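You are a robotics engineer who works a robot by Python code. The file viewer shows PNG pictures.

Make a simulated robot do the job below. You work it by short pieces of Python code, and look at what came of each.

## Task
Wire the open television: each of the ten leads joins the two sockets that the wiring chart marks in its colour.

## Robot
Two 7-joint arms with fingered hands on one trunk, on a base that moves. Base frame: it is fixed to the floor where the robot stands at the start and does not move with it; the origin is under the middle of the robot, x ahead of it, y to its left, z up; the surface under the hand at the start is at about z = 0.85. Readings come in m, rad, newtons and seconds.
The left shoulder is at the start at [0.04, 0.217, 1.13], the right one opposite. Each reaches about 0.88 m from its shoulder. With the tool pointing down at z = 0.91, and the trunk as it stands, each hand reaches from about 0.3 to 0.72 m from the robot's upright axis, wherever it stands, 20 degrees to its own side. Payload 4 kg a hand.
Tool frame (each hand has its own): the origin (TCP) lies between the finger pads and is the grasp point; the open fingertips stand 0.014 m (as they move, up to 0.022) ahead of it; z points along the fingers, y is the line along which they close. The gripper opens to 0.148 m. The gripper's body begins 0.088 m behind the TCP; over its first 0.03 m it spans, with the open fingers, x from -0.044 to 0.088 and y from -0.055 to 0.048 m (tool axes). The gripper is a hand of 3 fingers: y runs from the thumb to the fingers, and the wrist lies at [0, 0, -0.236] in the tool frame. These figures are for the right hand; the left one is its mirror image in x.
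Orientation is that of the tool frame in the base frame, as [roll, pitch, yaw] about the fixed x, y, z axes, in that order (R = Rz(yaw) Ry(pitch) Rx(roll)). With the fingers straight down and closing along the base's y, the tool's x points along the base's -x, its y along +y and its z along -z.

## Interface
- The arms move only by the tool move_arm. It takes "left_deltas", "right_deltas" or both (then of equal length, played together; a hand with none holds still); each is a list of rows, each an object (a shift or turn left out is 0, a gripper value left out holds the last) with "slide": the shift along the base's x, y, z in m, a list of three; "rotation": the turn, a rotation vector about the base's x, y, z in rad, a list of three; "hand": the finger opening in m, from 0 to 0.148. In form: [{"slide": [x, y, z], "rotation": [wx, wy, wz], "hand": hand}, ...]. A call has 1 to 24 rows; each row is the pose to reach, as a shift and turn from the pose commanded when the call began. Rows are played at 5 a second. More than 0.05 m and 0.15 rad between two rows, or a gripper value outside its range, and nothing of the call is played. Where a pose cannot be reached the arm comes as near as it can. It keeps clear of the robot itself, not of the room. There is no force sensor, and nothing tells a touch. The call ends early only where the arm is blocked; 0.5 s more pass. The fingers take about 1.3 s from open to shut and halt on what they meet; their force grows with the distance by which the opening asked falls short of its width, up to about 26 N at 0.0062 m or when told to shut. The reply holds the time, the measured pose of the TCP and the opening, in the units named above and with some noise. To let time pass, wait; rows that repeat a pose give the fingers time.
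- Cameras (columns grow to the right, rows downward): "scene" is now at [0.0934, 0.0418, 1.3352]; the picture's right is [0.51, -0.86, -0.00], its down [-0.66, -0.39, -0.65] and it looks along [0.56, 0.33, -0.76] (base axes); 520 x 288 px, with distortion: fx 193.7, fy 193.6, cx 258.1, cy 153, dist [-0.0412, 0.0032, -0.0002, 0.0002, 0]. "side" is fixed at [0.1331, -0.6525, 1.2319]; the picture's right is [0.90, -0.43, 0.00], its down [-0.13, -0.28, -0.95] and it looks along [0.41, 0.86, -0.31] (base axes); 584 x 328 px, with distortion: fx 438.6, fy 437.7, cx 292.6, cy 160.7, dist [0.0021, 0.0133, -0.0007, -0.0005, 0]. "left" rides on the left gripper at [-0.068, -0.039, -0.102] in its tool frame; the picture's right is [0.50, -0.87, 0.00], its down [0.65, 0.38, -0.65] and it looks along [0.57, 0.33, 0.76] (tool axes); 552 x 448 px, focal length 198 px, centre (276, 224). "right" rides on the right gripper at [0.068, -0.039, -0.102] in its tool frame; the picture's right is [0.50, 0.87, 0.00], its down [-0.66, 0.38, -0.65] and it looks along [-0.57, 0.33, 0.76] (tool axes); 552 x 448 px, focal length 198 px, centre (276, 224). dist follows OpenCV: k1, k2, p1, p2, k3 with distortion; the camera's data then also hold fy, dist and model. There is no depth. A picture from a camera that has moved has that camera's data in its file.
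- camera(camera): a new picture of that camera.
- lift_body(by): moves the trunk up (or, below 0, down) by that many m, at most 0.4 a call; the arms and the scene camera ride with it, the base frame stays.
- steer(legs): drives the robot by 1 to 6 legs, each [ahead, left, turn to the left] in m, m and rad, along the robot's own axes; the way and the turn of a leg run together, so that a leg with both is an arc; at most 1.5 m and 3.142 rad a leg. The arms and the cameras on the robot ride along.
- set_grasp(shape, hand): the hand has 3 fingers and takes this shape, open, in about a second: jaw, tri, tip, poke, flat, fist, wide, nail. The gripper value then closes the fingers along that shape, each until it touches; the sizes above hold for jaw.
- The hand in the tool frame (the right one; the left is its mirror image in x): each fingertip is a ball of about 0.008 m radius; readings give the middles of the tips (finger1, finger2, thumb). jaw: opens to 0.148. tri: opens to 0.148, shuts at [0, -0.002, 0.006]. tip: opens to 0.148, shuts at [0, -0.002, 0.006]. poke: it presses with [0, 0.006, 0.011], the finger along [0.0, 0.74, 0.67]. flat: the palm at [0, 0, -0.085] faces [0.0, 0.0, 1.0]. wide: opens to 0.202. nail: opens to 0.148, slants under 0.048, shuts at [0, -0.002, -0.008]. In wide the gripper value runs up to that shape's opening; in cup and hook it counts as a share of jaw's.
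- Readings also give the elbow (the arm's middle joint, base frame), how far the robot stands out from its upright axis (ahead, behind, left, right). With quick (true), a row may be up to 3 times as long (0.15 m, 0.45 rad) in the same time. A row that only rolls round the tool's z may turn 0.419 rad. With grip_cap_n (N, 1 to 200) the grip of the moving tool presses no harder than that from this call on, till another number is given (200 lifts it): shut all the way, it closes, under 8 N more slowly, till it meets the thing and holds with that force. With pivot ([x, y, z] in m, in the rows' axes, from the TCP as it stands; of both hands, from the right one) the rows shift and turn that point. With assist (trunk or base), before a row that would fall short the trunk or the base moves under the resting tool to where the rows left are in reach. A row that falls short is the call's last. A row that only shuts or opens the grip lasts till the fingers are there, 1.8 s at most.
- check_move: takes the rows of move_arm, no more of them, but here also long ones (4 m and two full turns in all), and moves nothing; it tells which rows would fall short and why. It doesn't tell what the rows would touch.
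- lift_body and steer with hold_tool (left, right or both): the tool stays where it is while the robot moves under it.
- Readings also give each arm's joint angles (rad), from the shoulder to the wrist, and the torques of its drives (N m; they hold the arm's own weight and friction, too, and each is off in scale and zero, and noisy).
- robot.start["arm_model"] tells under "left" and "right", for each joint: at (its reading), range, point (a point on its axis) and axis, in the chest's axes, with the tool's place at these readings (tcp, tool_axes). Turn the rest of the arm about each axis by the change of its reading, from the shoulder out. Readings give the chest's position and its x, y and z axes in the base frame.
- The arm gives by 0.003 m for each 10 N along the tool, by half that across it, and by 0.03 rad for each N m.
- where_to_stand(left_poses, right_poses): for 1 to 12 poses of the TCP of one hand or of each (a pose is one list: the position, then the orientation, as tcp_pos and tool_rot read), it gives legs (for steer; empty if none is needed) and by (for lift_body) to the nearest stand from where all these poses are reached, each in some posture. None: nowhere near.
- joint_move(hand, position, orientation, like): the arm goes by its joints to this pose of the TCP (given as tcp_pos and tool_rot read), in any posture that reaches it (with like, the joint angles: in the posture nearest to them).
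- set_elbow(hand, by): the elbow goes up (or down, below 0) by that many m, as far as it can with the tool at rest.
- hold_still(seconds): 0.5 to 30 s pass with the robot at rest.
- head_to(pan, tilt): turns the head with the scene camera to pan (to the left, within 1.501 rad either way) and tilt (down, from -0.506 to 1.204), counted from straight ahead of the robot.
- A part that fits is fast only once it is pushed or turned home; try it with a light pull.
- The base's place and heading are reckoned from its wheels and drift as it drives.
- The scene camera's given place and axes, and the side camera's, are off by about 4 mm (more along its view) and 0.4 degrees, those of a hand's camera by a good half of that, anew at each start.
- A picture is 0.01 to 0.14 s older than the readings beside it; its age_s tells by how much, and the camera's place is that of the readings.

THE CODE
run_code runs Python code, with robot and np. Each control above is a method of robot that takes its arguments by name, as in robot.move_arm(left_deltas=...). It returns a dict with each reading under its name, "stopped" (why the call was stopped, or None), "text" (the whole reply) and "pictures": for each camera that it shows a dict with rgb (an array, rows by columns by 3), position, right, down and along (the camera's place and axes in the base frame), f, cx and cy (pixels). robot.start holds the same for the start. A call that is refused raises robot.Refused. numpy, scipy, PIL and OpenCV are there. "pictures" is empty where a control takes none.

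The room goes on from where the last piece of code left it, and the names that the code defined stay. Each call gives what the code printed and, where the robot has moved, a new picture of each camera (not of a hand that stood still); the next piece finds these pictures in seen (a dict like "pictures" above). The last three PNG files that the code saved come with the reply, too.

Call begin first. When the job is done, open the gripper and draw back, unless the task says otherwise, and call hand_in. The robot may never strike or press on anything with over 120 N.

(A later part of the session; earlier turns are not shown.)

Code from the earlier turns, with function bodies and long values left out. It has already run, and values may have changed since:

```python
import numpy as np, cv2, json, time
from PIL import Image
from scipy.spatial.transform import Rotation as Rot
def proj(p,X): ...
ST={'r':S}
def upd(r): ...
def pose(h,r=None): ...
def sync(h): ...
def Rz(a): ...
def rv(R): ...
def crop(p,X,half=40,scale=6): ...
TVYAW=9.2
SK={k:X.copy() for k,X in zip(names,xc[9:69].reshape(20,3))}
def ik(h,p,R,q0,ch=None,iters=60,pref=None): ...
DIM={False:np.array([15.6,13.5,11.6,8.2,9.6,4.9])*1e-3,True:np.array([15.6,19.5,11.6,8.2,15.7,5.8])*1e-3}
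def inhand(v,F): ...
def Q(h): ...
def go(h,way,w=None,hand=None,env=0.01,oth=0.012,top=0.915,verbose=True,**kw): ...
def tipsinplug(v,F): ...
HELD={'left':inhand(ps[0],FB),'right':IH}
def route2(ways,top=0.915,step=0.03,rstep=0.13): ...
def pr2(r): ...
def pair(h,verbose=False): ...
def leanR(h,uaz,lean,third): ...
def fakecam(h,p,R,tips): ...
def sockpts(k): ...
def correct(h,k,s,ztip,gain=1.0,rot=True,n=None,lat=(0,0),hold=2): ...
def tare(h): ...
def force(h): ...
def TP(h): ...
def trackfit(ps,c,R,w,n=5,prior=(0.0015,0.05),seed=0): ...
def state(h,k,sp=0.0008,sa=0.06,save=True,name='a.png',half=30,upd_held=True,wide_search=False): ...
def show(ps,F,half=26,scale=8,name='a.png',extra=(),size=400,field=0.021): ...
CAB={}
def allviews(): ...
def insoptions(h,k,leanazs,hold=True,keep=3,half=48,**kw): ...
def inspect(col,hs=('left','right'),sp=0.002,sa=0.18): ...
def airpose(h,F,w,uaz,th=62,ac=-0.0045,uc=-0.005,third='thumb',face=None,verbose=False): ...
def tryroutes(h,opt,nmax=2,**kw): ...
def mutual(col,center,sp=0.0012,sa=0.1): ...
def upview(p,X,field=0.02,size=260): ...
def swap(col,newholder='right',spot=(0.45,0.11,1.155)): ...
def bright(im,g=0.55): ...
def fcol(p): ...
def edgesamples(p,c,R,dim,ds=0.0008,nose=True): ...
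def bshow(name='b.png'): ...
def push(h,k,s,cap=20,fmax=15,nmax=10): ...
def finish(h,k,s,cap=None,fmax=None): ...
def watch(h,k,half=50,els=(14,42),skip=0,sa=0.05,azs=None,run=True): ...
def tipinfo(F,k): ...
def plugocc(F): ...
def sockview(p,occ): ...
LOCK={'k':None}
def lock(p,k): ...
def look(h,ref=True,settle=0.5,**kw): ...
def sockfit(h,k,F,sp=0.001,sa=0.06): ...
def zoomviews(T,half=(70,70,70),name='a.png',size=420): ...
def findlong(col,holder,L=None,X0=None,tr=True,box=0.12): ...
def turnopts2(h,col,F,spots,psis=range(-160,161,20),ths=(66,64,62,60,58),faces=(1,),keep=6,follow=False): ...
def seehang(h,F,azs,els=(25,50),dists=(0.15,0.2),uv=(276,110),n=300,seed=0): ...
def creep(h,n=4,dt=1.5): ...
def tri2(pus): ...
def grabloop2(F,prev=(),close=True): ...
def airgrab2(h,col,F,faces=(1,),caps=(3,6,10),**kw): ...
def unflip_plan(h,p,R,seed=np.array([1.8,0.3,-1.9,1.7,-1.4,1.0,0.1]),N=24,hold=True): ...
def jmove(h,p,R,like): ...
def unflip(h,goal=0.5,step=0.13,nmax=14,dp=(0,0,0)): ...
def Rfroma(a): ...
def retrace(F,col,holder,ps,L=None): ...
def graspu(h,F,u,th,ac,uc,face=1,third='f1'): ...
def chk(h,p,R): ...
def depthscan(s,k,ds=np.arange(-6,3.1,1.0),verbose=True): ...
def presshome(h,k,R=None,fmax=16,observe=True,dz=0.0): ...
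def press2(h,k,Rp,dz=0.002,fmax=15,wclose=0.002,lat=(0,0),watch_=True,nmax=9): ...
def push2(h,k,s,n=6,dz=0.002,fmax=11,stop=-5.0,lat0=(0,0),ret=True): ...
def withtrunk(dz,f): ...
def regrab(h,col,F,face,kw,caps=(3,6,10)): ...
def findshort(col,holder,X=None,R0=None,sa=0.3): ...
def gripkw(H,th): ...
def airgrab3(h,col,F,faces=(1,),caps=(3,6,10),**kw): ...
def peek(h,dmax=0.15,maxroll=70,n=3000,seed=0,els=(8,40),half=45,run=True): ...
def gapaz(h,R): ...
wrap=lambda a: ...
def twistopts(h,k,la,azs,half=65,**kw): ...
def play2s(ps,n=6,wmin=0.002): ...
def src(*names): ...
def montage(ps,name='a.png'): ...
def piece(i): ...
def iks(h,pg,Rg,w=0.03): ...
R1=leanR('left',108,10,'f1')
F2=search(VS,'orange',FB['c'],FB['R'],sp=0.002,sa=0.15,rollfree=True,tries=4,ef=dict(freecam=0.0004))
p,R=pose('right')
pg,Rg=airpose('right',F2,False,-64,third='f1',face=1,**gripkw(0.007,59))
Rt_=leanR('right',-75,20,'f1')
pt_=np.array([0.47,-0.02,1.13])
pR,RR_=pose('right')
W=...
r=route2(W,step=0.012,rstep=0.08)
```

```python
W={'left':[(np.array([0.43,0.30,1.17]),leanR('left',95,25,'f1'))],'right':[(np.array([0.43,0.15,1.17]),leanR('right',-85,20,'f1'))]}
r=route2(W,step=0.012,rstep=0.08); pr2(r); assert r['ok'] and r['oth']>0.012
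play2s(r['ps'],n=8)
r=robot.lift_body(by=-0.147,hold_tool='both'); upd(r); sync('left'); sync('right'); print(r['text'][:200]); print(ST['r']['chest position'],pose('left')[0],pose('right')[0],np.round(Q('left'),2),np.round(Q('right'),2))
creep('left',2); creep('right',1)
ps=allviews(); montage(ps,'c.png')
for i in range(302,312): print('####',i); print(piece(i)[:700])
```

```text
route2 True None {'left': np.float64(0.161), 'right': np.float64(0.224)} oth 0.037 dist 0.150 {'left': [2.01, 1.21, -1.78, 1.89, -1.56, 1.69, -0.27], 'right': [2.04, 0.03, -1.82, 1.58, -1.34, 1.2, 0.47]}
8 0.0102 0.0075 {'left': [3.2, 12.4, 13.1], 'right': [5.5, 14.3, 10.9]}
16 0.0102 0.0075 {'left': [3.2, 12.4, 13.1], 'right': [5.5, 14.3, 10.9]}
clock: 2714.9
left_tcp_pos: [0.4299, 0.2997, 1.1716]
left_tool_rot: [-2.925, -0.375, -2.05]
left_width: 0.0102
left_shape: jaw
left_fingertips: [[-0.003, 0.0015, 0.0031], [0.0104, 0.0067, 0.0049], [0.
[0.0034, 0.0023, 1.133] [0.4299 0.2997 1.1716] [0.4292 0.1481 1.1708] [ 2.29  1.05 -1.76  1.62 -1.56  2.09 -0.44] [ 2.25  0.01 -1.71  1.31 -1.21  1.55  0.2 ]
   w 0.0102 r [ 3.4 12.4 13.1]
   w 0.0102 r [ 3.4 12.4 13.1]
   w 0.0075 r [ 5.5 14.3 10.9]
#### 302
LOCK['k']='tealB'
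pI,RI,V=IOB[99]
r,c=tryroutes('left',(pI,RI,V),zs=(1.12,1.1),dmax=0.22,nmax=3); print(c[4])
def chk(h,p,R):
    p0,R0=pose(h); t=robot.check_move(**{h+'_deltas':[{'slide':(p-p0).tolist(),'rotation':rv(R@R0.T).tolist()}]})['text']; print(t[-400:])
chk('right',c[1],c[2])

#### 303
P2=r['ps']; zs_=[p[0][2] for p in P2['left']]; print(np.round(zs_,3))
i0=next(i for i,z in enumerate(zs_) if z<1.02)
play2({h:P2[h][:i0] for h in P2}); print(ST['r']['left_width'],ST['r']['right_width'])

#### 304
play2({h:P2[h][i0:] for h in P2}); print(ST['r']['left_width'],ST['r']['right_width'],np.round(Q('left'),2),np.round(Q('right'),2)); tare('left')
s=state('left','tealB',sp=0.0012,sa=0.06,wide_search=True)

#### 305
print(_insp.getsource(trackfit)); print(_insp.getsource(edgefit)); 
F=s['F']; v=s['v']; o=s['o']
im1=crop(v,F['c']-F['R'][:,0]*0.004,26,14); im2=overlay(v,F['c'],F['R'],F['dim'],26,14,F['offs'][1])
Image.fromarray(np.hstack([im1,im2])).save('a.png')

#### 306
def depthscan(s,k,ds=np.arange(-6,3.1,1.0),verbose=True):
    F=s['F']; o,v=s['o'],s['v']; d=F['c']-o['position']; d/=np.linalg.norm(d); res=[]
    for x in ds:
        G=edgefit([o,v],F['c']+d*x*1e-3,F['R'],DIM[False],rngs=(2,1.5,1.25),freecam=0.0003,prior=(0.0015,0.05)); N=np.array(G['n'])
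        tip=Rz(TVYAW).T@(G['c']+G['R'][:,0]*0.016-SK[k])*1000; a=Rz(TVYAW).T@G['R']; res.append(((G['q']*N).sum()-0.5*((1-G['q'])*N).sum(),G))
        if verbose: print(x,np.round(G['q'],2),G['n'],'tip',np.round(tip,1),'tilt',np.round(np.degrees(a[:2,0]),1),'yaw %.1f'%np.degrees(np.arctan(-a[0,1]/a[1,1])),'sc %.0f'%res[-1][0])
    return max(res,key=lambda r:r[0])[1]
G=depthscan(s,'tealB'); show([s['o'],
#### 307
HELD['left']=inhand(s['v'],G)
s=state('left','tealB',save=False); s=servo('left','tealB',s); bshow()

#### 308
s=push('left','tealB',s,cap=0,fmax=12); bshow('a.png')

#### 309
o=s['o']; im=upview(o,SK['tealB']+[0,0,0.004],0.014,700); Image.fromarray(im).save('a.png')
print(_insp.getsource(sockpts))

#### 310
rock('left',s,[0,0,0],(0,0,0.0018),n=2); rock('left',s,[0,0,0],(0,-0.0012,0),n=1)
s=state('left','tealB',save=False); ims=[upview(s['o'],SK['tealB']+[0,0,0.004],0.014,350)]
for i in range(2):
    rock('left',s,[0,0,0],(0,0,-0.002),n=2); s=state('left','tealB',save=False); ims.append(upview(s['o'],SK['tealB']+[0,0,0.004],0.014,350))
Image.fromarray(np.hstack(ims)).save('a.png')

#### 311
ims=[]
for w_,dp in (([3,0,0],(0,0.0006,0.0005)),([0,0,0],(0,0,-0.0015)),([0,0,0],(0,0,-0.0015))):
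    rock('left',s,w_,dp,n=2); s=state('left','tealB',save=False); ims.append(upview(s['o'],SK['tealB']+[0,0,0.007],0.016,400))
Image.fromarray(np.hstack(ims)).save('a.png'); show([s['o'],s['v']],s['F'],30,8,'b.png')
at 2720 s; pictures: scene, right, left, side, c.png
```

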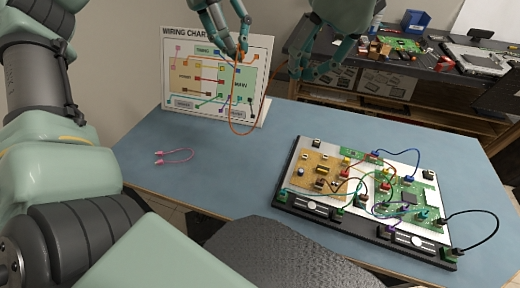

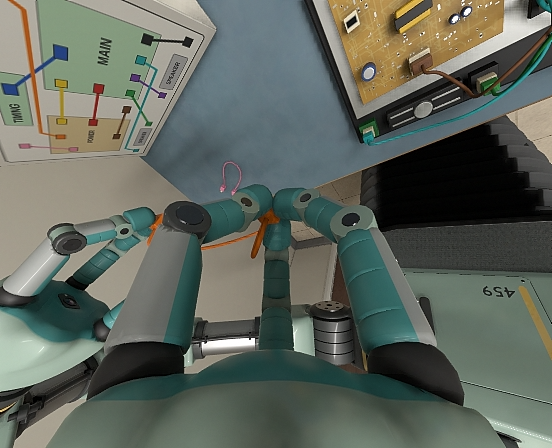

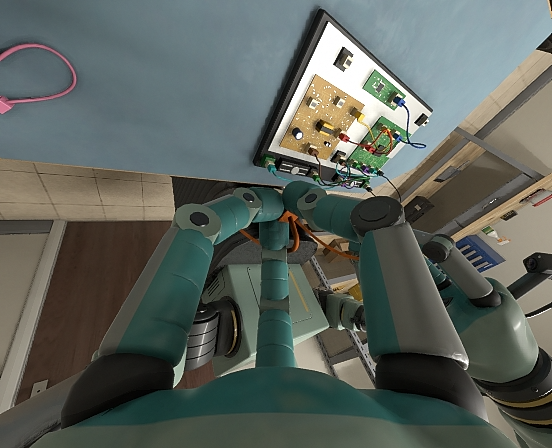

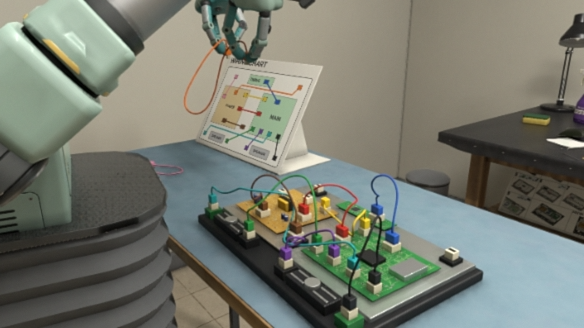

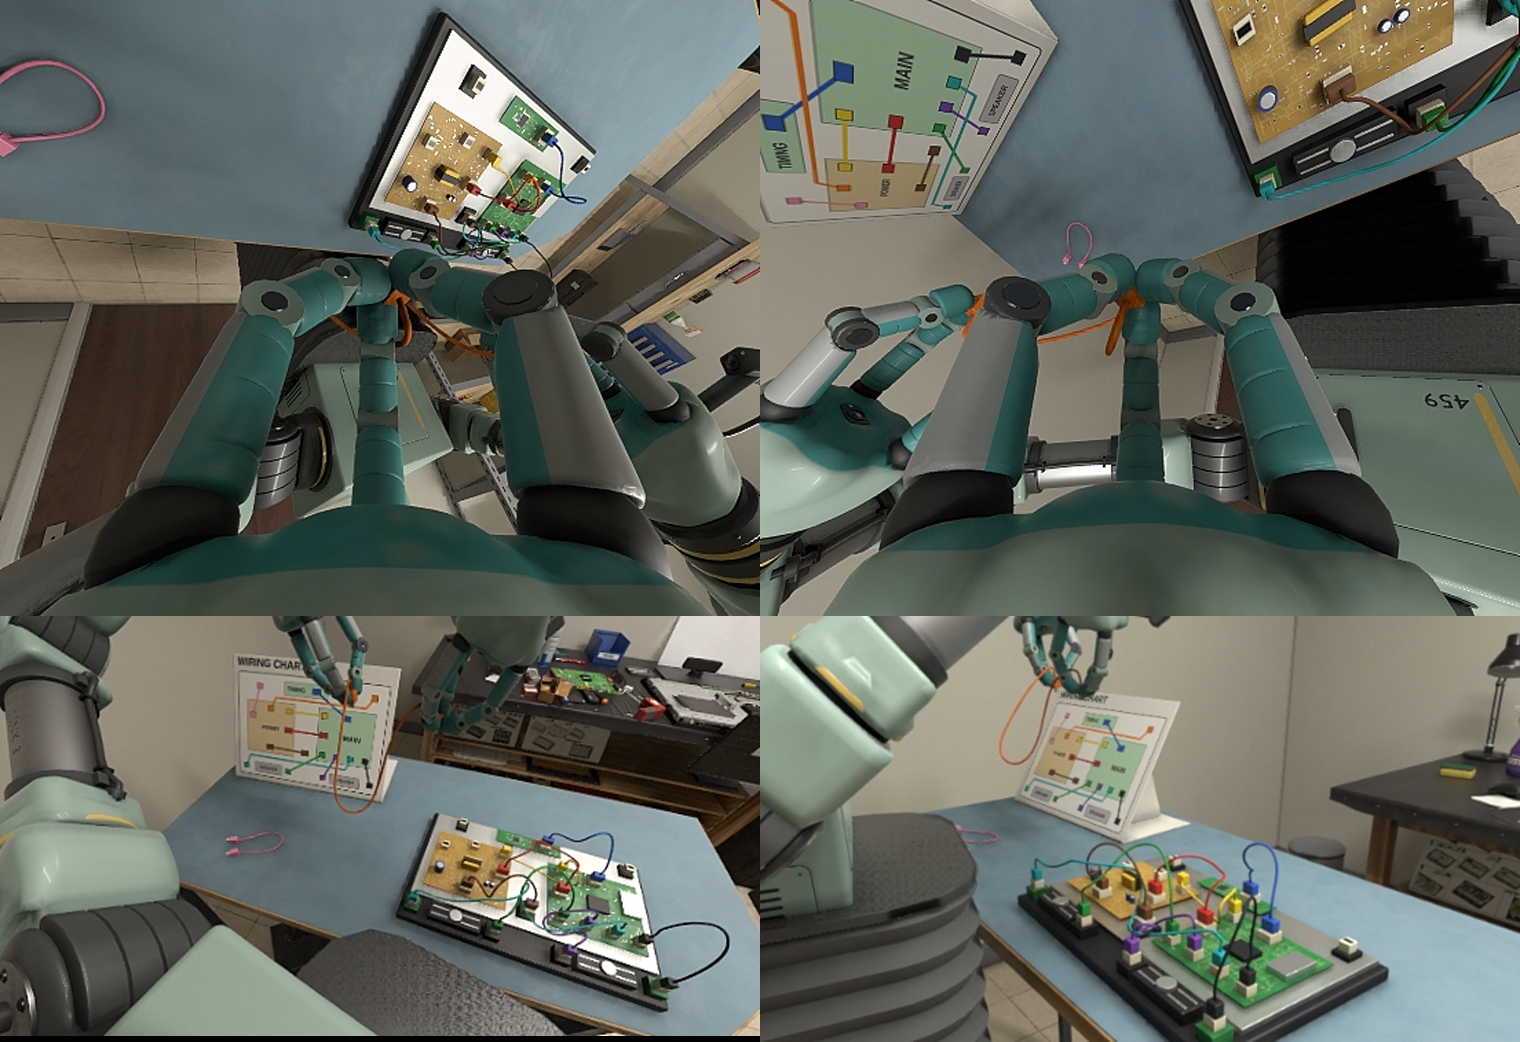

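```python
peek('right',dmax=0.17,maxroll=35,half=35,els=(5,35))
inspect('orange',hs=('left',),sp=0.002,sa=0.15); creep('left',1); creep('right',1)
```

```text
peek [-85.41  20.96   0.12] [0.379 0.245 1.116] [ 2.21 -0.08 -1.68  1.65 -1.45  0.99  0.6 ]
left q [0.72 0.65] [105, 48] [226. 223. 227.] tips [[-1.0, 11.9, -0.5], [-4.4, 2.6, -12.1], [-3.3, 2.7, 11.2]] theta 64 moved [-0.2  0.1 -1.2] [ 3.3 -0.6  0.1]
   w 0.0102 r [ 3.4 13.3 13.1]
   w 0.0075 r [ 5.5 14.3 10.9]
at 2727 s; pictures: scene, right, side, a.png
```

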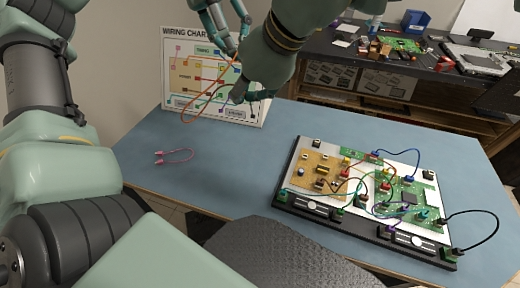

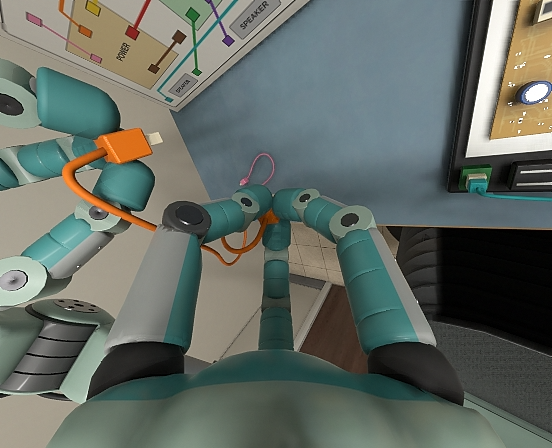

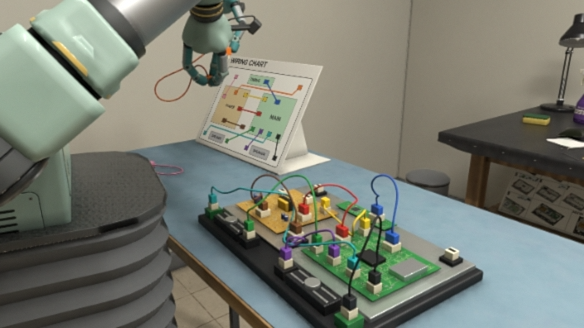

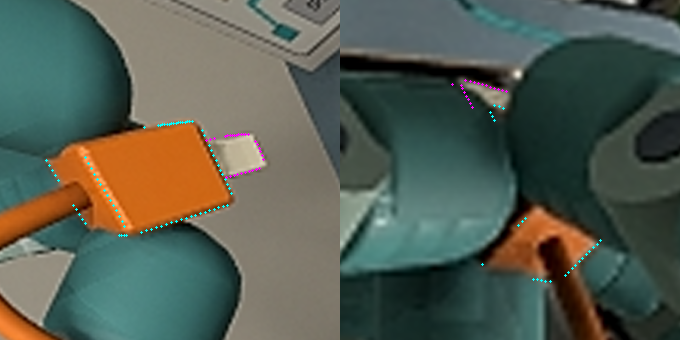

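```python
W={'left':[None],'right':[(np.array([0.43,0.14,1.16]),leanR('right',-85,20,'f1'))]}
r=route2(W,step=0.012,rstep=0.08); pr2(r); assert r['ok'] and r['oth']>0.012
play2s(r['ps'],n=12)
LOCK['k']='orangeA'
IO=insoptions('left','orangeA',[99],els=(15,40),half=62,dmax=0.2,dist=(0.07,0.17),hts=(0.025,0.15),gapang=70,leans=(-5,70),keep=10)
for c in ('red','yellow','blue','brown'): print(c,np.round(CAB[c][::6],3).tolist())
```

```text
route2 True None {'left': np.float64(0.208), 'right': np.float64(0.203)} oth 0.029 dist 0.160 {'left': [2.29, 1.05, -1.76, 1.62, -1.56, 2.09, -0.44], 'right': [2.23, 0.04, -1.72, 1.36, -1.22, 1.53, 0.21]}
12 0.0102 0.0075 {'left': [3.4, 13.3, 13.1], 'right': [5.5, 14.3, 10.9]}
lean 99 env 0.0080 lim 0.73 soft 0.050 [ 1.66  0.63 -1.74  1.78 -1.69  1.2   0.47]
     0.148 [0.4551 0.0005 0.9659] [ 1.56  0.58 -1.62  1.62 -1.1   1.26 -0.44] {'camaz': -70, 'el': 35, 'dist': 0.169, 'az': -134, 'uaz': -65, 'lean': 52, 'roll': 5, 'uv': [255.0, 42.0], 'pen': 0.0}
     0.159 [0.4724 0.0008 0.9855] [ 1.56  0.56 -1.6   1.51 -1.03  1.33 -0.32] {'camaz': -68, 'el': 33, 'dist': 0.183, 'az': -124, 'uaz': -65, 'lean': 56, 'roll': 17, 'uv': [264.0, 49.0], 'pen': 0.0}
     0.163 [ 0.4572 -0.0155  0.962 ] [ 1.62  0.54 -1.7   1.53 -1.09  1.4  -0.36] {'camaz': -71, 'el': 29, 'dist': 0.179, 'az': -126, 'uaz': -58, 'lean': 49, 'roll': 20, 'uv': [203.0, 58.0], 'pen': 0.012}
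     0.173 [ 0.4602 -0.0407  0.9532] [ 1.69  0.5  -1.79  1.46 -1.17  1.56 -0.62] {'camaz': -67, 'el': 31, 'dist': 0.187, 'az': -117, 'uaz': -49, 'lean': 41, 'roll': 16, 'uv': [169.0, 56.0], 'pen': 0.023}
     0.182 [ 0.4682 -0.0032  0.9668] [ 1.62  0.48 -1.68  1.44 -1.11  1.47 -0.61] {'camaz': -60, 'el': 36, 'dist': 0.171, 'az': -125, 'uaz': -57, 'lean': 49, 'roll': 8, 'uv': [250.0, 56.0], 'pen': 0.029}
     0.182 [0.4475 0.0102 0.9368] [ 1.73  0.52 -1.82  1.81 -1.32  1.03  0.11] {'camaz': -80, 'el': 37, 'dist': 0.161, 'az': -142, 'uaz': -75, 'lean': 36, 'roll': 6, 'uv': [206.0, 91.0], 'pen': 0.034}
     0.186 [0.4582 0.0122 0.9676] [ 1.39  0.64 -1.48  1.68 -1.04  1.09 -0.66] {'camaz': -69, 'el': 36, 'dist': 0.164, 'az': -138, 'uaz': -73, 'lean': 63, 'roll': -13, 'uv': [323.0, 57.0], 'pen': 0.035}
     0.194 [ 0.4748 -0.0185  0.9576] [ 1.73  0.41 -1.81  1.4  -1.21  1.57 -0.66] {'camaz': -57, 'el': 39, 'dist': 0.178, 'az': -115, 'uaz': -48, 'lean': 36, 'roll': 13, 'uv': [209.0, 78.0], 'pen': 0.033}
     0.195 [ 0.3968 -0.028   0.9477] [ 1.96  0.51 -1.95  2.05 -1.47  1.08  0.46] {'camaz': -103, 'el': 39, 'dist': 0.203, 'az': -143, 'uaz': -75, 'lean': 21, 'roll': 10, 'uv': [102.0, 46.0], 'pen': 0.046}
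     0.195 [ 0.4663 -0.0444  0.9365] [ 1.78  0.43 -1.88  1.52 -1.31  1.52 -0.68] {'camaz': -63, 'el': 37, 'dist': 0.176, 'az': -113, 'uaz': -44, 'lean': 28, 'roll': 11, 'uv': [145.0, 69.0], 'pen': 0.049}
red [[0.469, -0.005, 0.912], [0.477, -0.014, 0.936], [0.496, -0.028, 0.955], [0.52, -0.035, 0.951], [0.534, -0.05, 0.943], [0.527, -0.083, 0.948], [0.508, -0.109, 0.948], [0.491, -0.113, 0.93]]
yellow [[0.518, 0.003, 0.912], [0.517, -0.025, 0.911], [0.517, -0.05, 0.9], [0.516, -0.073, 0.886], [0.507, -0.108, 0.887], [0.496, -0.126, 0.912], [0.514, -0.118, 0.931], [0.534, -0.105, 0.924]]
blue [[0.587, -0.065, 0.912], [0.575, -0.077, 0.93], [0.554, -0.096, 0.957], [0.545, -0.104, 0.975], [0.547, -0.111, 0.988], [0.557, -0.128, 0.995], [0.56, -0.147, 0.978], [0.551, -0.16, 0.935]]
brown [[0.409, 0.043, 0.912], [0.397, 0.032, 0.933], [0.382, 0.012, 0.964], [0.387, -0.004, 0.98], [0.403, -0.019, 0.98], [0.417, -0.035, 0.969], [0.423, -0.051, 0.948], [0.424, -0.063, 0.924]]
at 2730 s; pictures: scene, right, side
```

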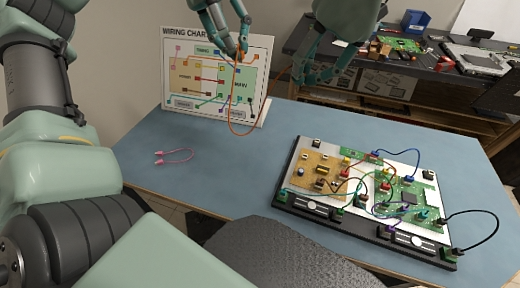

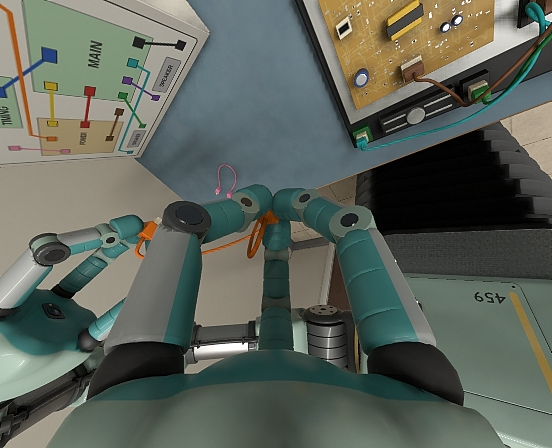

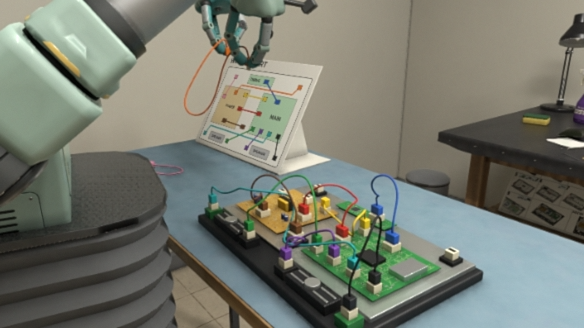

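```python
pI,RI,V=IO[99]
for c in V[:4]: print(np.round(proj(fakecam('right',c[1],c[2],TP('right')),SK['orangeA']+np.array([[0,0,0.034],[0,0,0],[0,0,-0.008]]))).tolist())
r,c=tryroutes('left',(pI,RI,V),zs=(1.12,1.1),dmax=0.22,nmax=3); print(c[4])
chk('right',c[1],c[2])
P2=r['ps']; print(np.round([np.r_[a[0],b[0]] for a,b in zip(P2['left'],P2['right'])],3))
```

```text
[[217.0, 76.0], [255.0, 43.0], [264.0, 36.0]]
[[237.0, 90.0], [265.0, 50.0], [271.0, 41.0]]
[[175.0, 100.0], [203.0, 59.0], [209.0, 50.0]]
[[136.0, 92.0], [169.0, 57.0], [176.0, 50.0]]
route2 True None {'left': np.float64(0.009), 'right': np.float64(0.03)} oth 0.030 dist 0.152 {'left': [1.68, 0.63, -1.72, 1.78, -1.68, 1.22, 0.46], 'right': [1.56, 0.58, -1.62, 1.62, -1.11, 1.26, -0.44]}
soft 0.017 gapang 93 n 24
{'camaz': -70, 'el': 35, 'dist': 0.169, 'az': -134, 'uaz': -65, 'lean': 52, 'roll': 5, 'uv': [255.0, 42.0], 'pen': 0.0}
every row is in reach
right fingertips at the last pose, as now bent (base frame): [[0.454, -0.001, 0.958], [0.439, 0.003, 0.967], [0.46, 0.011, 0.965]]
[[0.437 0.283 1.165 0.432 0.131 1.16 ]
 [0.443 0.267 1.16  0.433 0.121 1.158]
 [0.45  0.251 1.155 0.433 0.111 1.157]
 [0.456 0.235 1.149 0.434 0.1   1.155]
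 [0.463 0.218 1.144 0.435 0.09  1.154]
 [0.47  0.202 1.139 0.436 0.08  1.153]
 [0.476 0.186 1.134 0.436 0.07  1.151]
 [0.481 0.169 1.129 0.439 0.06  1.15 ]
 [0.486 0.153 1.124 0.442 0.05  1.149]
 [0.49  0.136 1.119 0.444 0.04  1.147]
 [0.495 0.119 1.114 0.447 0.03  1.146]
 [0.5   0.103 1.108 0.45  0.02  1.145]
 [0.505 0.086 1.103 0.452 0.01  1.143]
 [0.509 0.069 1.098 0.455 0.    1.142]
 [0.509 0.069 1.079 0.455 0.    1.123]
 [0.509 0.069 1.06  0.455 0.    1.104]
 [0.509 0.069 1.042 0.455 0.    1.085]
 [0.509 0.069 1.023 0.455 0.    1.066]
 [0.509 0.069 1.004 0.455 0.    1.048]
 [0.509 0.069 0.985 0.455 0.    1.029]
 [0.509 0.069 0.966 0.455 0.    1.01 ]
 [0.509 0.069 0.947 0.455 0.    0.991]
 [0.509 0.069 0.935 0.455 0.    0.978]
 [0.509 0.069 0.922 0.455 0.    0.966]]
at 2730 s; pictures: scene, side
```

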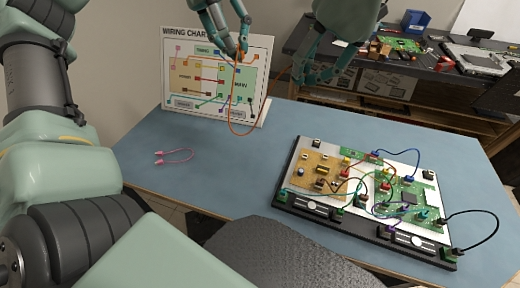

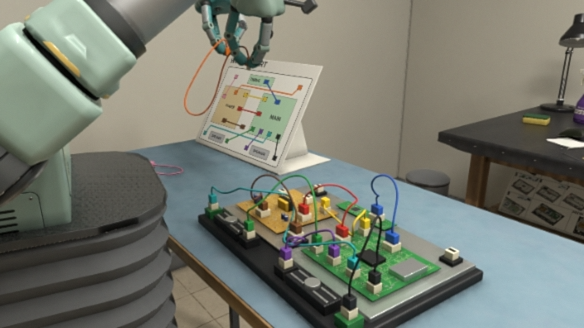

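```python
i0=17
play2s({h:P2[h][:i0] for h in P2},n=9)
ps=allviews(); montage(ps,'c.png')
```

```text
9 0.0102 0.0069 {'left': [3.4, 12.8, 13.1], 'right': [5.5, 14.3, 10.9]}
18 0.0102 0.0069 {'left': [3.4, 12.8, 13.1], 'right': [5.5, 14.3, 10.9]}
at 2736 s; pictures: scene, right, left, side, c.png
```

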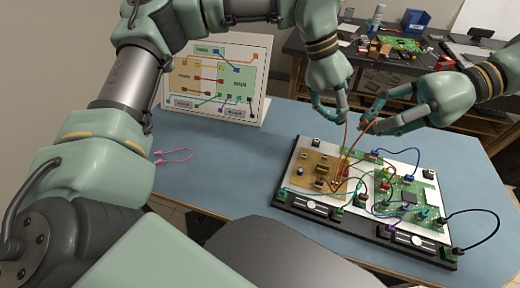

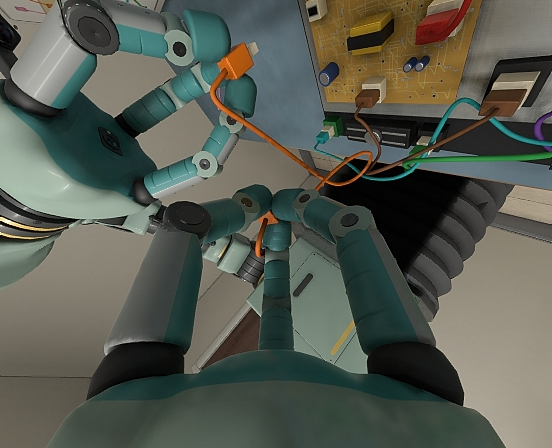

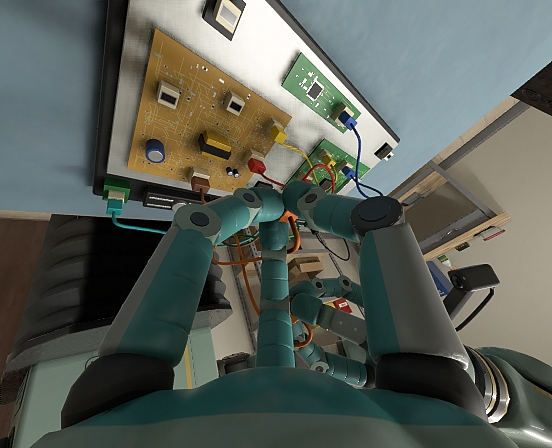

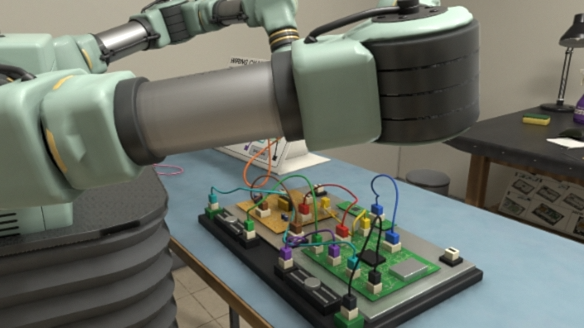

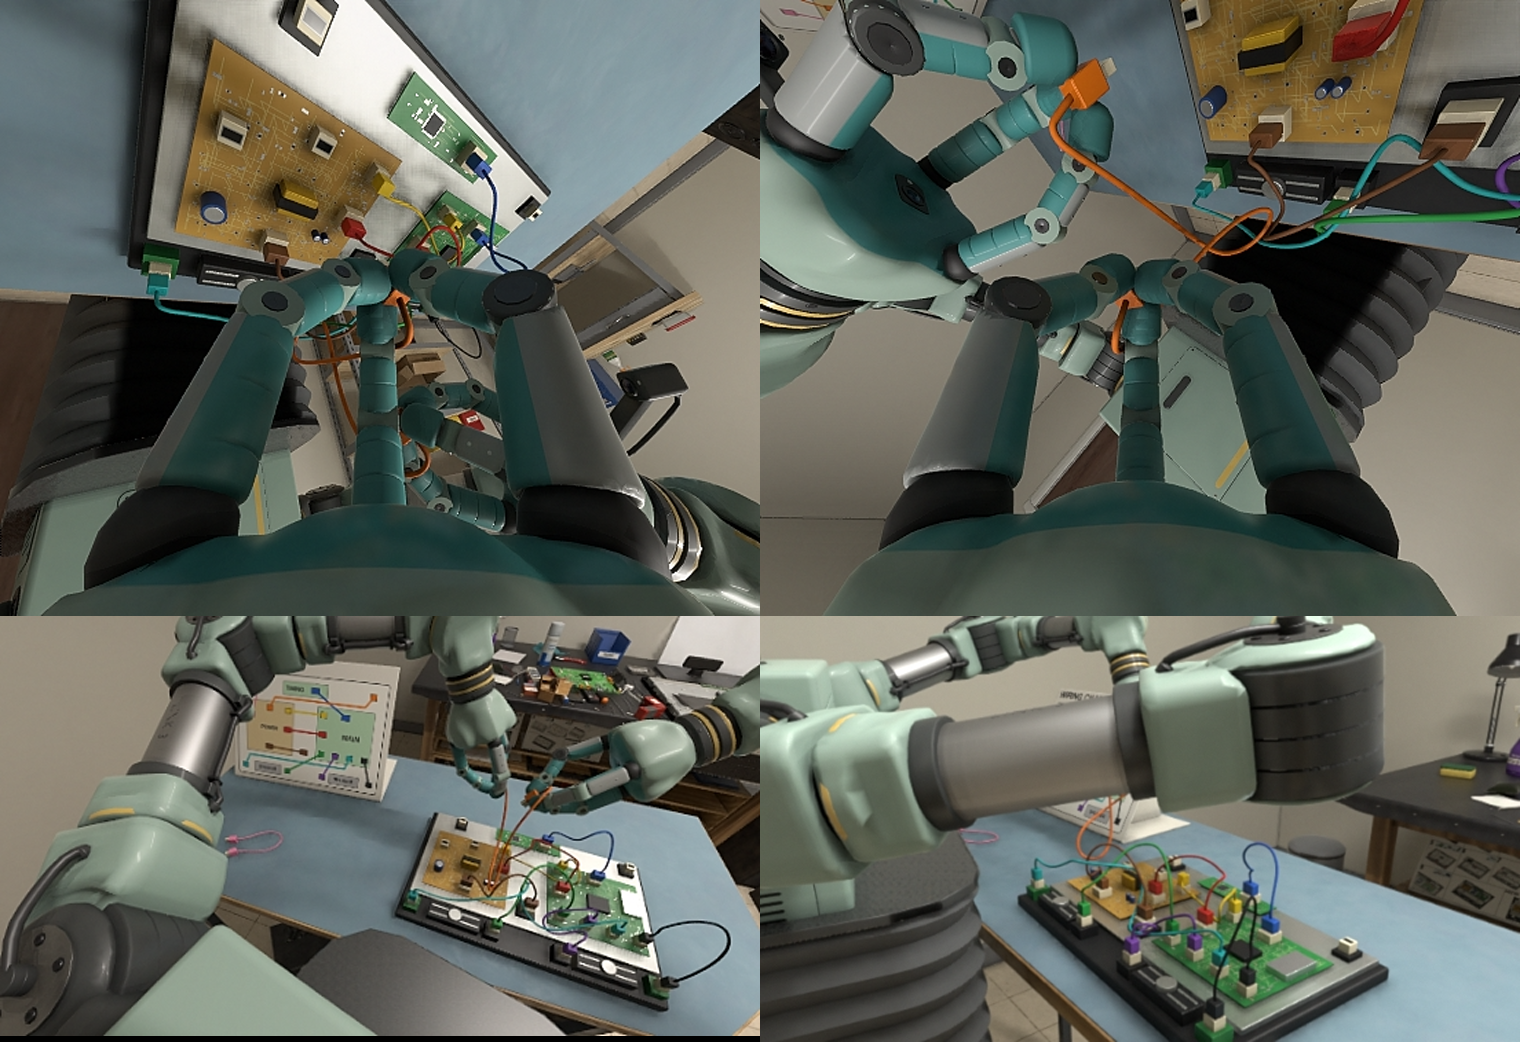

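```python
play2s({h:P2[h][i0:] for h in P2},n=4); tare('left')
s=state('left','orangeA',sp=0.0012,sa=0.06,wide_search=True)
```

```text
4 0.0102 0.0069 {'left': [3.4, 12.2, 13.1], 'right': [5.6, 14.3, 10.9]}
8 0.0101 0.0069 {'left': [3.4, 12.2, 13.1], 'right': [5.6, 14.3, 10.9]}
tip [0.4 0.5 3.5] tilt [ 1.  -3.9] yaw 7.4 q [0.65 0.65] [96, 37] ref 10 11 slip [-1.2  0.6 -2.5] [-3.8 -1.5  7.7] tz 27.3 F [ 0.8 -0.3 -1.3]
at 2740 s; pictures: scene, right, left, side, a.png
```

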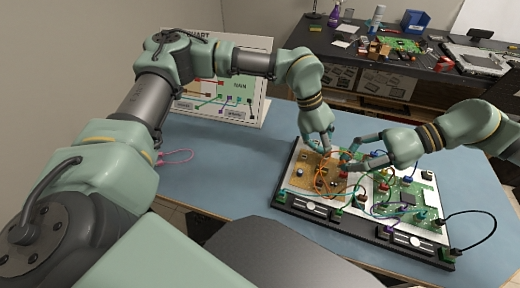

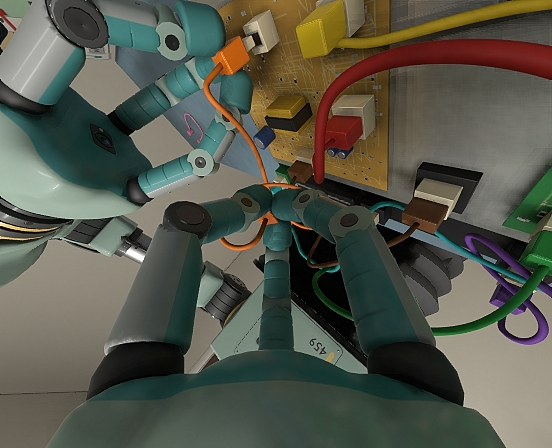

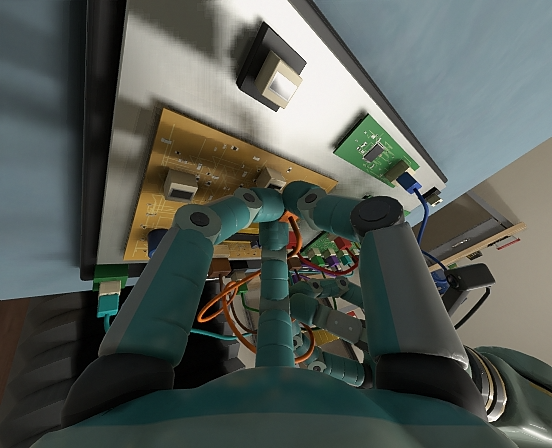

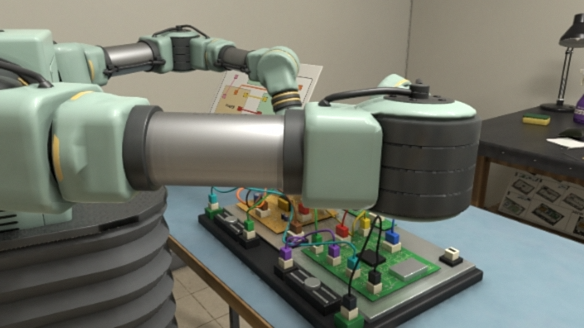

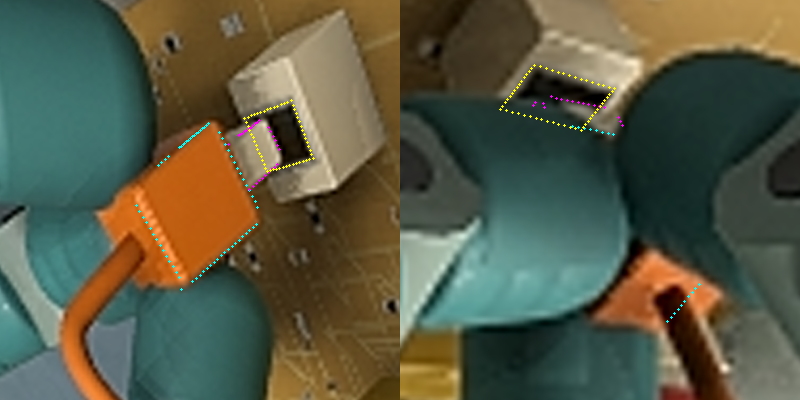

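```python
G=depthscan(s,'orangeA',ds=np.arange(-5,5.1,1.0))
show([s['o'],s['v']],G,26,12,'a.png',extra=[(sockpts('orangeA'),(255,255,0))],size=560); print(tipsinplug(s['v'],G))
Image.fromarray(np.hstack([upview(s['o'],SK['orangeA']+[0,0,0.012],0.022,520),crop(s['v'],G['c']+G['R'][:,0]*0.004,26,10)])).save('b.png')
```

```text
-5.0 [0.82 0.29] [111, 48] tip [ 1.6 -2.7  5.8] tilt [-0.9 -2. ] yaw 0.8 sc 78
-4.0 [0.69 0.6 ] [102, 40] tip [ 1.1 -1.6  4.9] tilt [ 0.4 -2.6] yaw 7.3 sc 70
-3.0 [0.71 0.55] [101, 40] tip [ 1.1 -1.5  4.9] tilt [ 0.4 -2.5] yaw 7.5 sc 70
-2.0 [0.69 0.54] [101, 39] tip [ 1.1 -1.4  4.9] tilt [ 0.4 -2.5] yaw 7.5 sc 66
-1.0 [0.72 0.58] [96, 38] tip [0.4 0.5 3.6] tilt [ 1.  -3.8] yaw 7.5 sc 70
0.0 [0.69 0.62] [96, 37] tip [0.4 0.5 3.5] tilt [ 1.  -3.8] yaw 7.6 sc 67
1.0 [0.75 0.62] [96, 37] tip [0.4 0.6 3.5] tilt [ 0.9 -3.8] yaw 7.8 sc 76
2.0 [0.75 0.52] [91, 40] tip [-0.2  2.5  2.3] tilt [ 1.6 -4.7] yaw 6.8 sc 68
3.0 [0.73 0.53] [90, 38] tip [-0.2  2.6  2.3] tilt [ 1.5 -4.6] yaw 6.7 sc 65
4.0 [0.73 0.48] [88, 48] tip [0.5 3.1 1.1] tilt [ 2.1 -5.9] yaw 6.2 sc 62
5.0 [0.72 0.33] [74, 39] tip [-0.   4.9  0.1] tilt [ 2.2 -5.5] yaw 6.1 sc 42
[[-1.7, 14.8, -0.9], [-3.9, 5.8, -11.6], [-3.8, 5.4, 10.7]]
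at 2740 s; pictures: a.png, b.png
```

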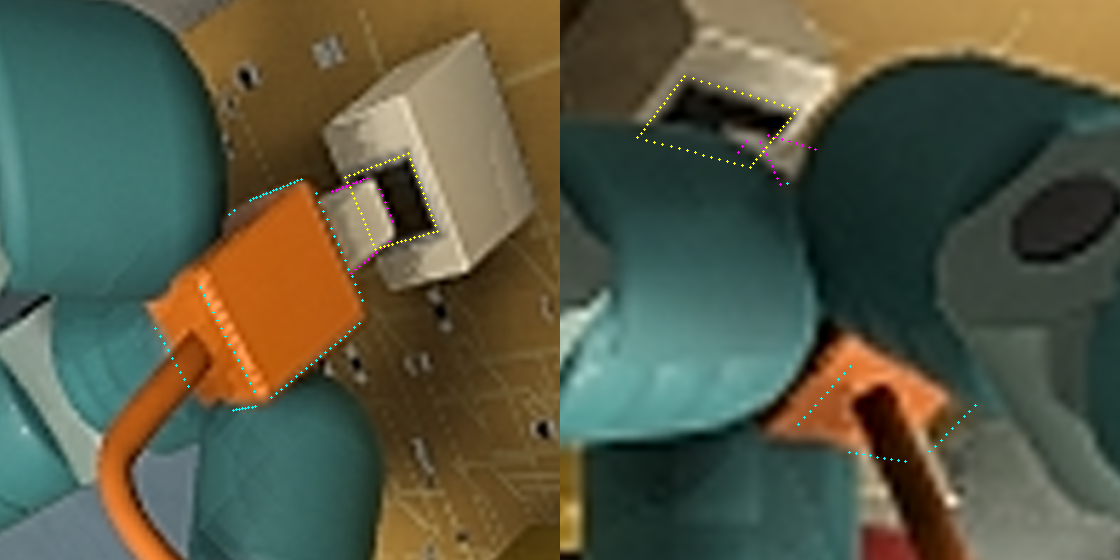

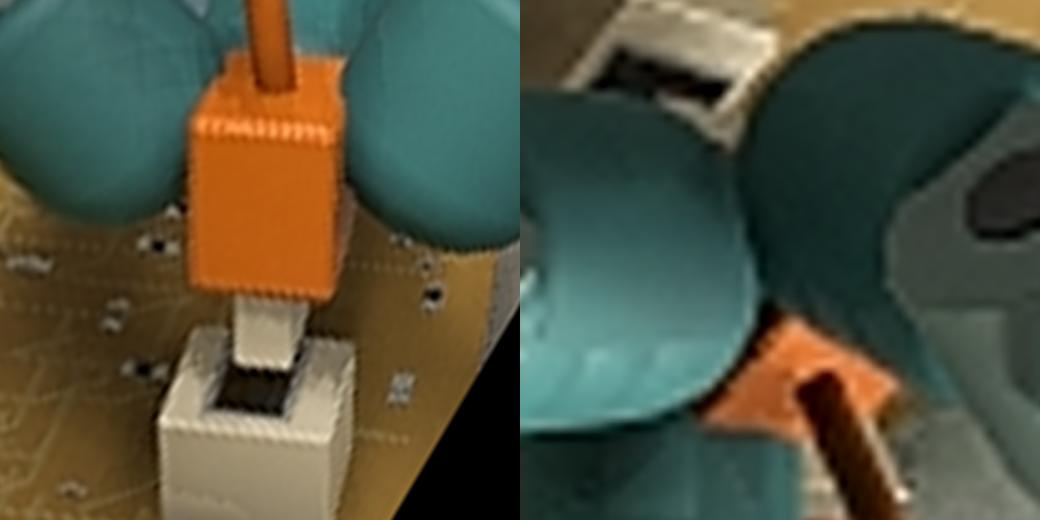

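```python
def wire(p,F,half=22,scale=11,off=(0,0),T=None):
    D=F['dim']; c,R=F['c'],F['R']; T=c if T is None else T; uv0=proj(p,T)[0]; S=int(2*half*scale)
    M=np.array([[1/scale,0,uv0[0]-half],[0,1/scale,uv0[1]-half]],np.float32); im=cv2.warpAffine(np.ascontiguousarray(p['rgb']),M,(S,S),flags=cv2.INTER_CUBIC|cv2.WARP_INVERSE_MAP)
    for a,hy,hz,colr in ((-0.008,0.00675,0.006,(0,255,255)),(0.016,0.00475,0.0025,(255,0,255))):
        P=c+np.array([[a,sy*hy,sz*hz] for sy,sz in((1,1),(1,-1),(-1,-1),(-1,1))])@R.T; uv=(proj(p,P)+off-uv0+half)*scale
        cv2.polylines(im,[np.round(uv).astype(np.int32)],True,colr,1)
    uv=(proj(p,c-R[:,0]*0.008)[0]+off-uv0+half)*scale; cv2.drawMarker(im,tuple(int(x) for x in uv),(0,255,0),cv2.MARKER_CROSS,12,1)
    return im
F=s['F']; o,v=s['o'],s['v']; d=F['c']-o['position']; d/=np.linalg.norm(d); print(DIM[False],F['offs'])
Image.fromarray(np.hstack([wire(v,dict(F,c=F['c']+d*x*1e-3),T=F['c']+F['R'][:,0]*0.002,half=24,scale=10) for x in (-2,0,1.5)])).save('a.png')
Image.fromarray(np.hstack([wire(o,F,T=F['c']+F['R'][:,0]*0.006,half=28,scale=10)])).save('b.png')
```

```text
[0.0156 0.0135 0.0116 0.0082 0.0096 0.0049] [[-0.0001  0.      0.    ]
 [ 0.0001 -0.     -0.    ]]
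at 2740 s; pictures: a.png, b.png
```

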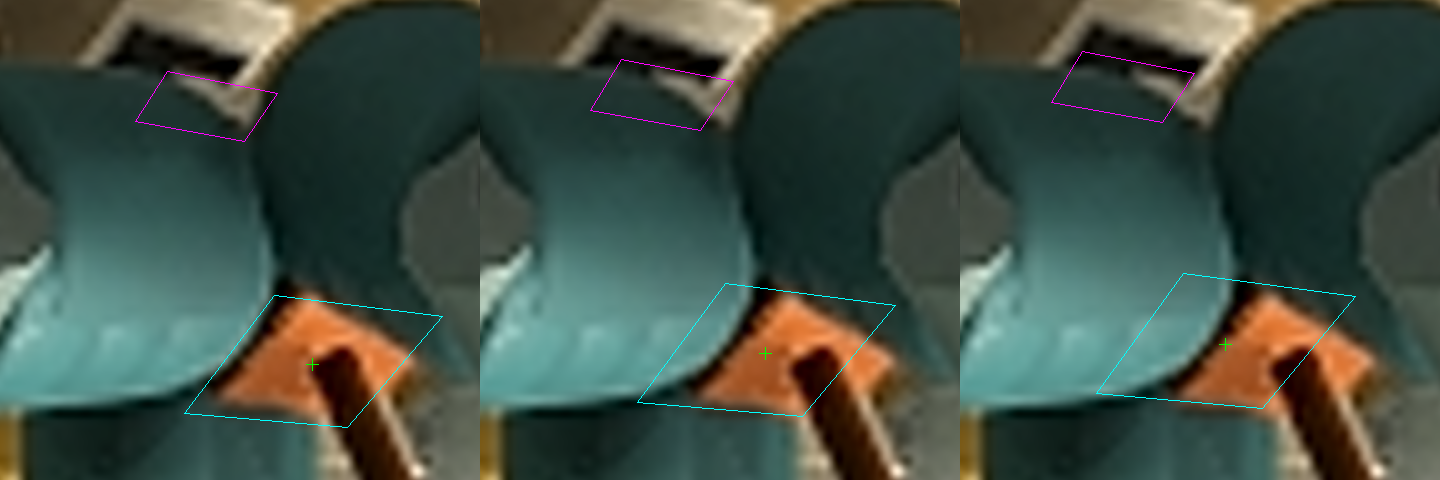

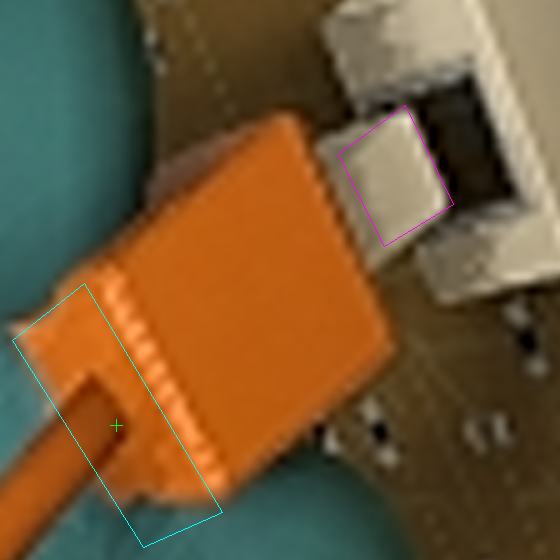

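```python
Image.fromarray(np.hstack([wire(v,dict(G,c=G['c']+d*x*1e-3),T=F['c']+F['R'][:,0]*0.002,half=24,scale=10) for x in (0,1)]+[wire(o,G,T=F['c']+F['R'][:,0]*0.004,half=30,scale=8)])).save('a.png')
print(G['offs'])
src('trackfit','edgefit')
```

```text
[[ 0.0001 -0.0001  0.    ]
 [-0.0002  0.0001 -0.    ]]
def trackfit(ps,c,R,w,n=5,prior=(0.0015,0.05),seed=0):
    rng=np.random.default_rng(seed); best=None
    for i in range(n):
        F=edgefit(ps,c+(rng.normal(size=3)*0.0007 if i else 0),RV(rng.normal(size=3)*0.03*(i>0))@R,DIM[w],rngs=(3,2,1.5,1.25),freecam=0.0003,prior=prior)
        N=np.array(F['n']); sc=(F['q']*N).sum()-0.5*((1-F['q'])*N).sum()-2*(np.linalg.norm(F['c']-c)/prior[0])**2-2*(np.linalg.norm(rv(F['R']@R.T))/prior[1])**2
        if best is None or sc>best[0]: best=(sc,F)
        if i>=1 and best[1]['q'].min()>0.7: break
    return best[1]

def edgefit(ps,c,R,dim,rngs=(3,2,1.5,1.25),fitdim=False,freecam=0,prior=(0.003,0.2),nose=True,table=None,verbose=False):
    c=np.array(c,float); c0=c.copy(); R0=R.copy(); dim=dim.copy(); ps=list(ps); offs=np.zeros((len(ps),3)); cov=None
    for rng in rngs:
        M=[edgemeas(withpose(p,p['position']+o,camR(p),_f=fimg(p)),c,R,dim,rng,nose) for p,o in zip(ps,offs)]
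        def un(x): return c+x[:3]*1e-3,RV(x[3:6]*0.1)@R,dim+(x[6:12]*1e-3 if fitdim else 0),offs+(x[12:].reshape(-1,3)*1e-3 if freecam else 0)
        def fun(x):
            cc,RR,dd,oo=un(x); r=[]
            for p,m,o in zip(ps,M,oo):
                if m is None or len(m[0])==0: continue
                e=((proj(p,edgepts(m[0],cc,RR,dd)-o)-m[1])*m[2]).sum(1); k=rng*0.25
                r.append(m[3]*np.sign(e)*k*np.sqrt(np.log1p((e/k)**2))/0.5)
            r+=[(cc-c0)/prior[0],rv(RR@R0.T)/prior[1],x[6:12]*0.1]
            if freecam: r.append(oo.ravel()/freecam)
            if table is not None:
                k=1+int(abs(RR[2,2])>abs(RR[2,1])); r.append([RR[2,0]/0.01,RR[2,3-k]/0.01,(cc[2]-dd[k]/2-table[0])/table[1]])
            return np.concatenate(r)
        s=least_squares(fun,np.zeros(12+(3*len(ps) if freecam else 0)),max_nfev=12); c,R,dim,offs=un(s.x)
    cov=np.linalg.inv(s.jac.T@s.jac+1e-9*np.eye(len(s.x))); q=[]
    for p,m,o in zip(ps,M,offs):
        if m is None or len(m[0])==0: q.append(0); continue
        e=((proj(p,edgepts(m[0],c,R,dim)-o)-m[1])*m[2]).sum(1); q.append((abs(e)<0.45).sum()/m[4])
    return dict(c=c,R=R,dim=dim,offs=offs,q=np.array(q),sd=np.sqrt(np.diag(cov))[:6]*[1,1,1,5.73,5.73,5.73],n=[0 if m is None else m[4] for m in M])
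at 2740 s; pictures: a.png
```

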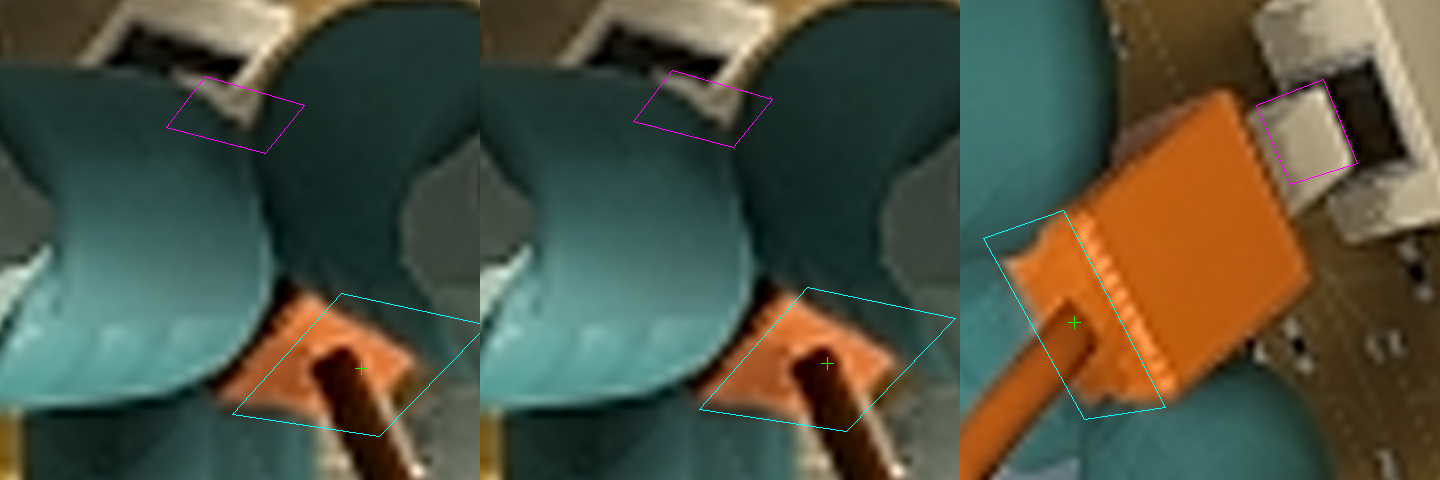

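```python
G2=dict(G,c=G['c']+d*0.002); HELD['left']=inhand(v,G2); print(tipsinplug(v,G2))
def state2(h,k,upd_held=True):
    v,o,pt,Rt=pair(h); c,R=pt+Rt@HELD[h][0],Rt@HELD[h][1]; v['clipz']=o['clipz']=0.8966
    F=trackfit([o],c,R,False,prior=(0.001,0.04)); dd=F['c']-o['position']; dd/=np.linalg.norm(dd); dep=(F['c']-c)@dd; F['c']=F['c']-dd*dep; F['offs']=np.zeros((2,3))
    dm=(F['c']-c)*1000; da=np.degrees(rv(F['R']@R.T)); tip=Rz(TVYAW).T@(F['c']+F['R'][:,0]*0.016-SK[k])*1000; a=Rz(TVYAW).T@F['R']; yaw=np.degrees(np.arctan(-a[0,1]/a[1,1])); fo=Rz(TVYAW).T@force(h)
    print('tip',np.round(tip,1),'tilt',np.round(np.degrees(a[:2,0]),1),'yaw %.1f'%yaw,'q',np.round(F['q'],2),F['n'],'ref',o['nref'],v['nref'],'slip',np.round(dm,1),'dep %.1f'%(dep*1000),np.round(da,1),'tz %.1f'%((pt[2]-0.896)*1000),'F',np.round(fo,1))
    if upd_held: HELD[h]=inhand(v,F)
    return dict(F=F,v=v,o=o,pt=pt,Rt=Rt,tip=tip,tilt=np.degrees(a[:2,0]),yaw=yaw,slip=dm,force=fo)
def wires(s,k,name='a.png'):
    F=s['F']; Image.fromarray(np.hstack([wire(s['v'],F,T=F['c']+F['R'][:,0]*0.002,half=24,scale=10),wire(s['o'],F,T=F['c']+F['R'][:,0]*0.004,half=30,scale=8),upview(s['o'],SK[k]+[0,0,0.008],0.018,480)])).save(name)
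s=state2('left','orangeA')
for i in range(2):
    correct('left','orangeA',s,0.002 if i==0 else 0.0015,0.9); s=state2('left','orangeA')
wires(s,'orangeA')
```

```text
[[-2.6, 13.1, -0.6], [-4.8, 4.1, -11.4], [-4.7, 3.7, 11.0]]
tip [ 1.2 -1.2  4.9] tilt [-0.9 -2.4] yaw -0.4 q [0.89] [100] ref 10 10 slip [-0.1 -0.1 -0. ] dep 0.0 [-0.4 -0.2 -1.2] tz 27.3 F [ 0.7 -0.5 -1.2]
tip [-0.2  0.1  1.8] tilt [0.  1.7] yaw -0.5 q [0.73] [105] ref 10 10 slip [0.1 0.2 0.3] dep 0.4 [ 2.1  0.3 -0.6] tz 24.3 F [ 0.4 -0.3 -1. ]
tip [-0.   0.9  1.2] tilt [-0.3  1.4] yaw -0.3 q [0.93] [96] ref 10 10 slip [ 0.  -0.1 -0.2] dep 0.5 [ 1.   0.5 -0.1] tz 23.7 F [ 0.6 -0.  -0.8]
at 2750 s; pictures: scene, left, side, a.png
```

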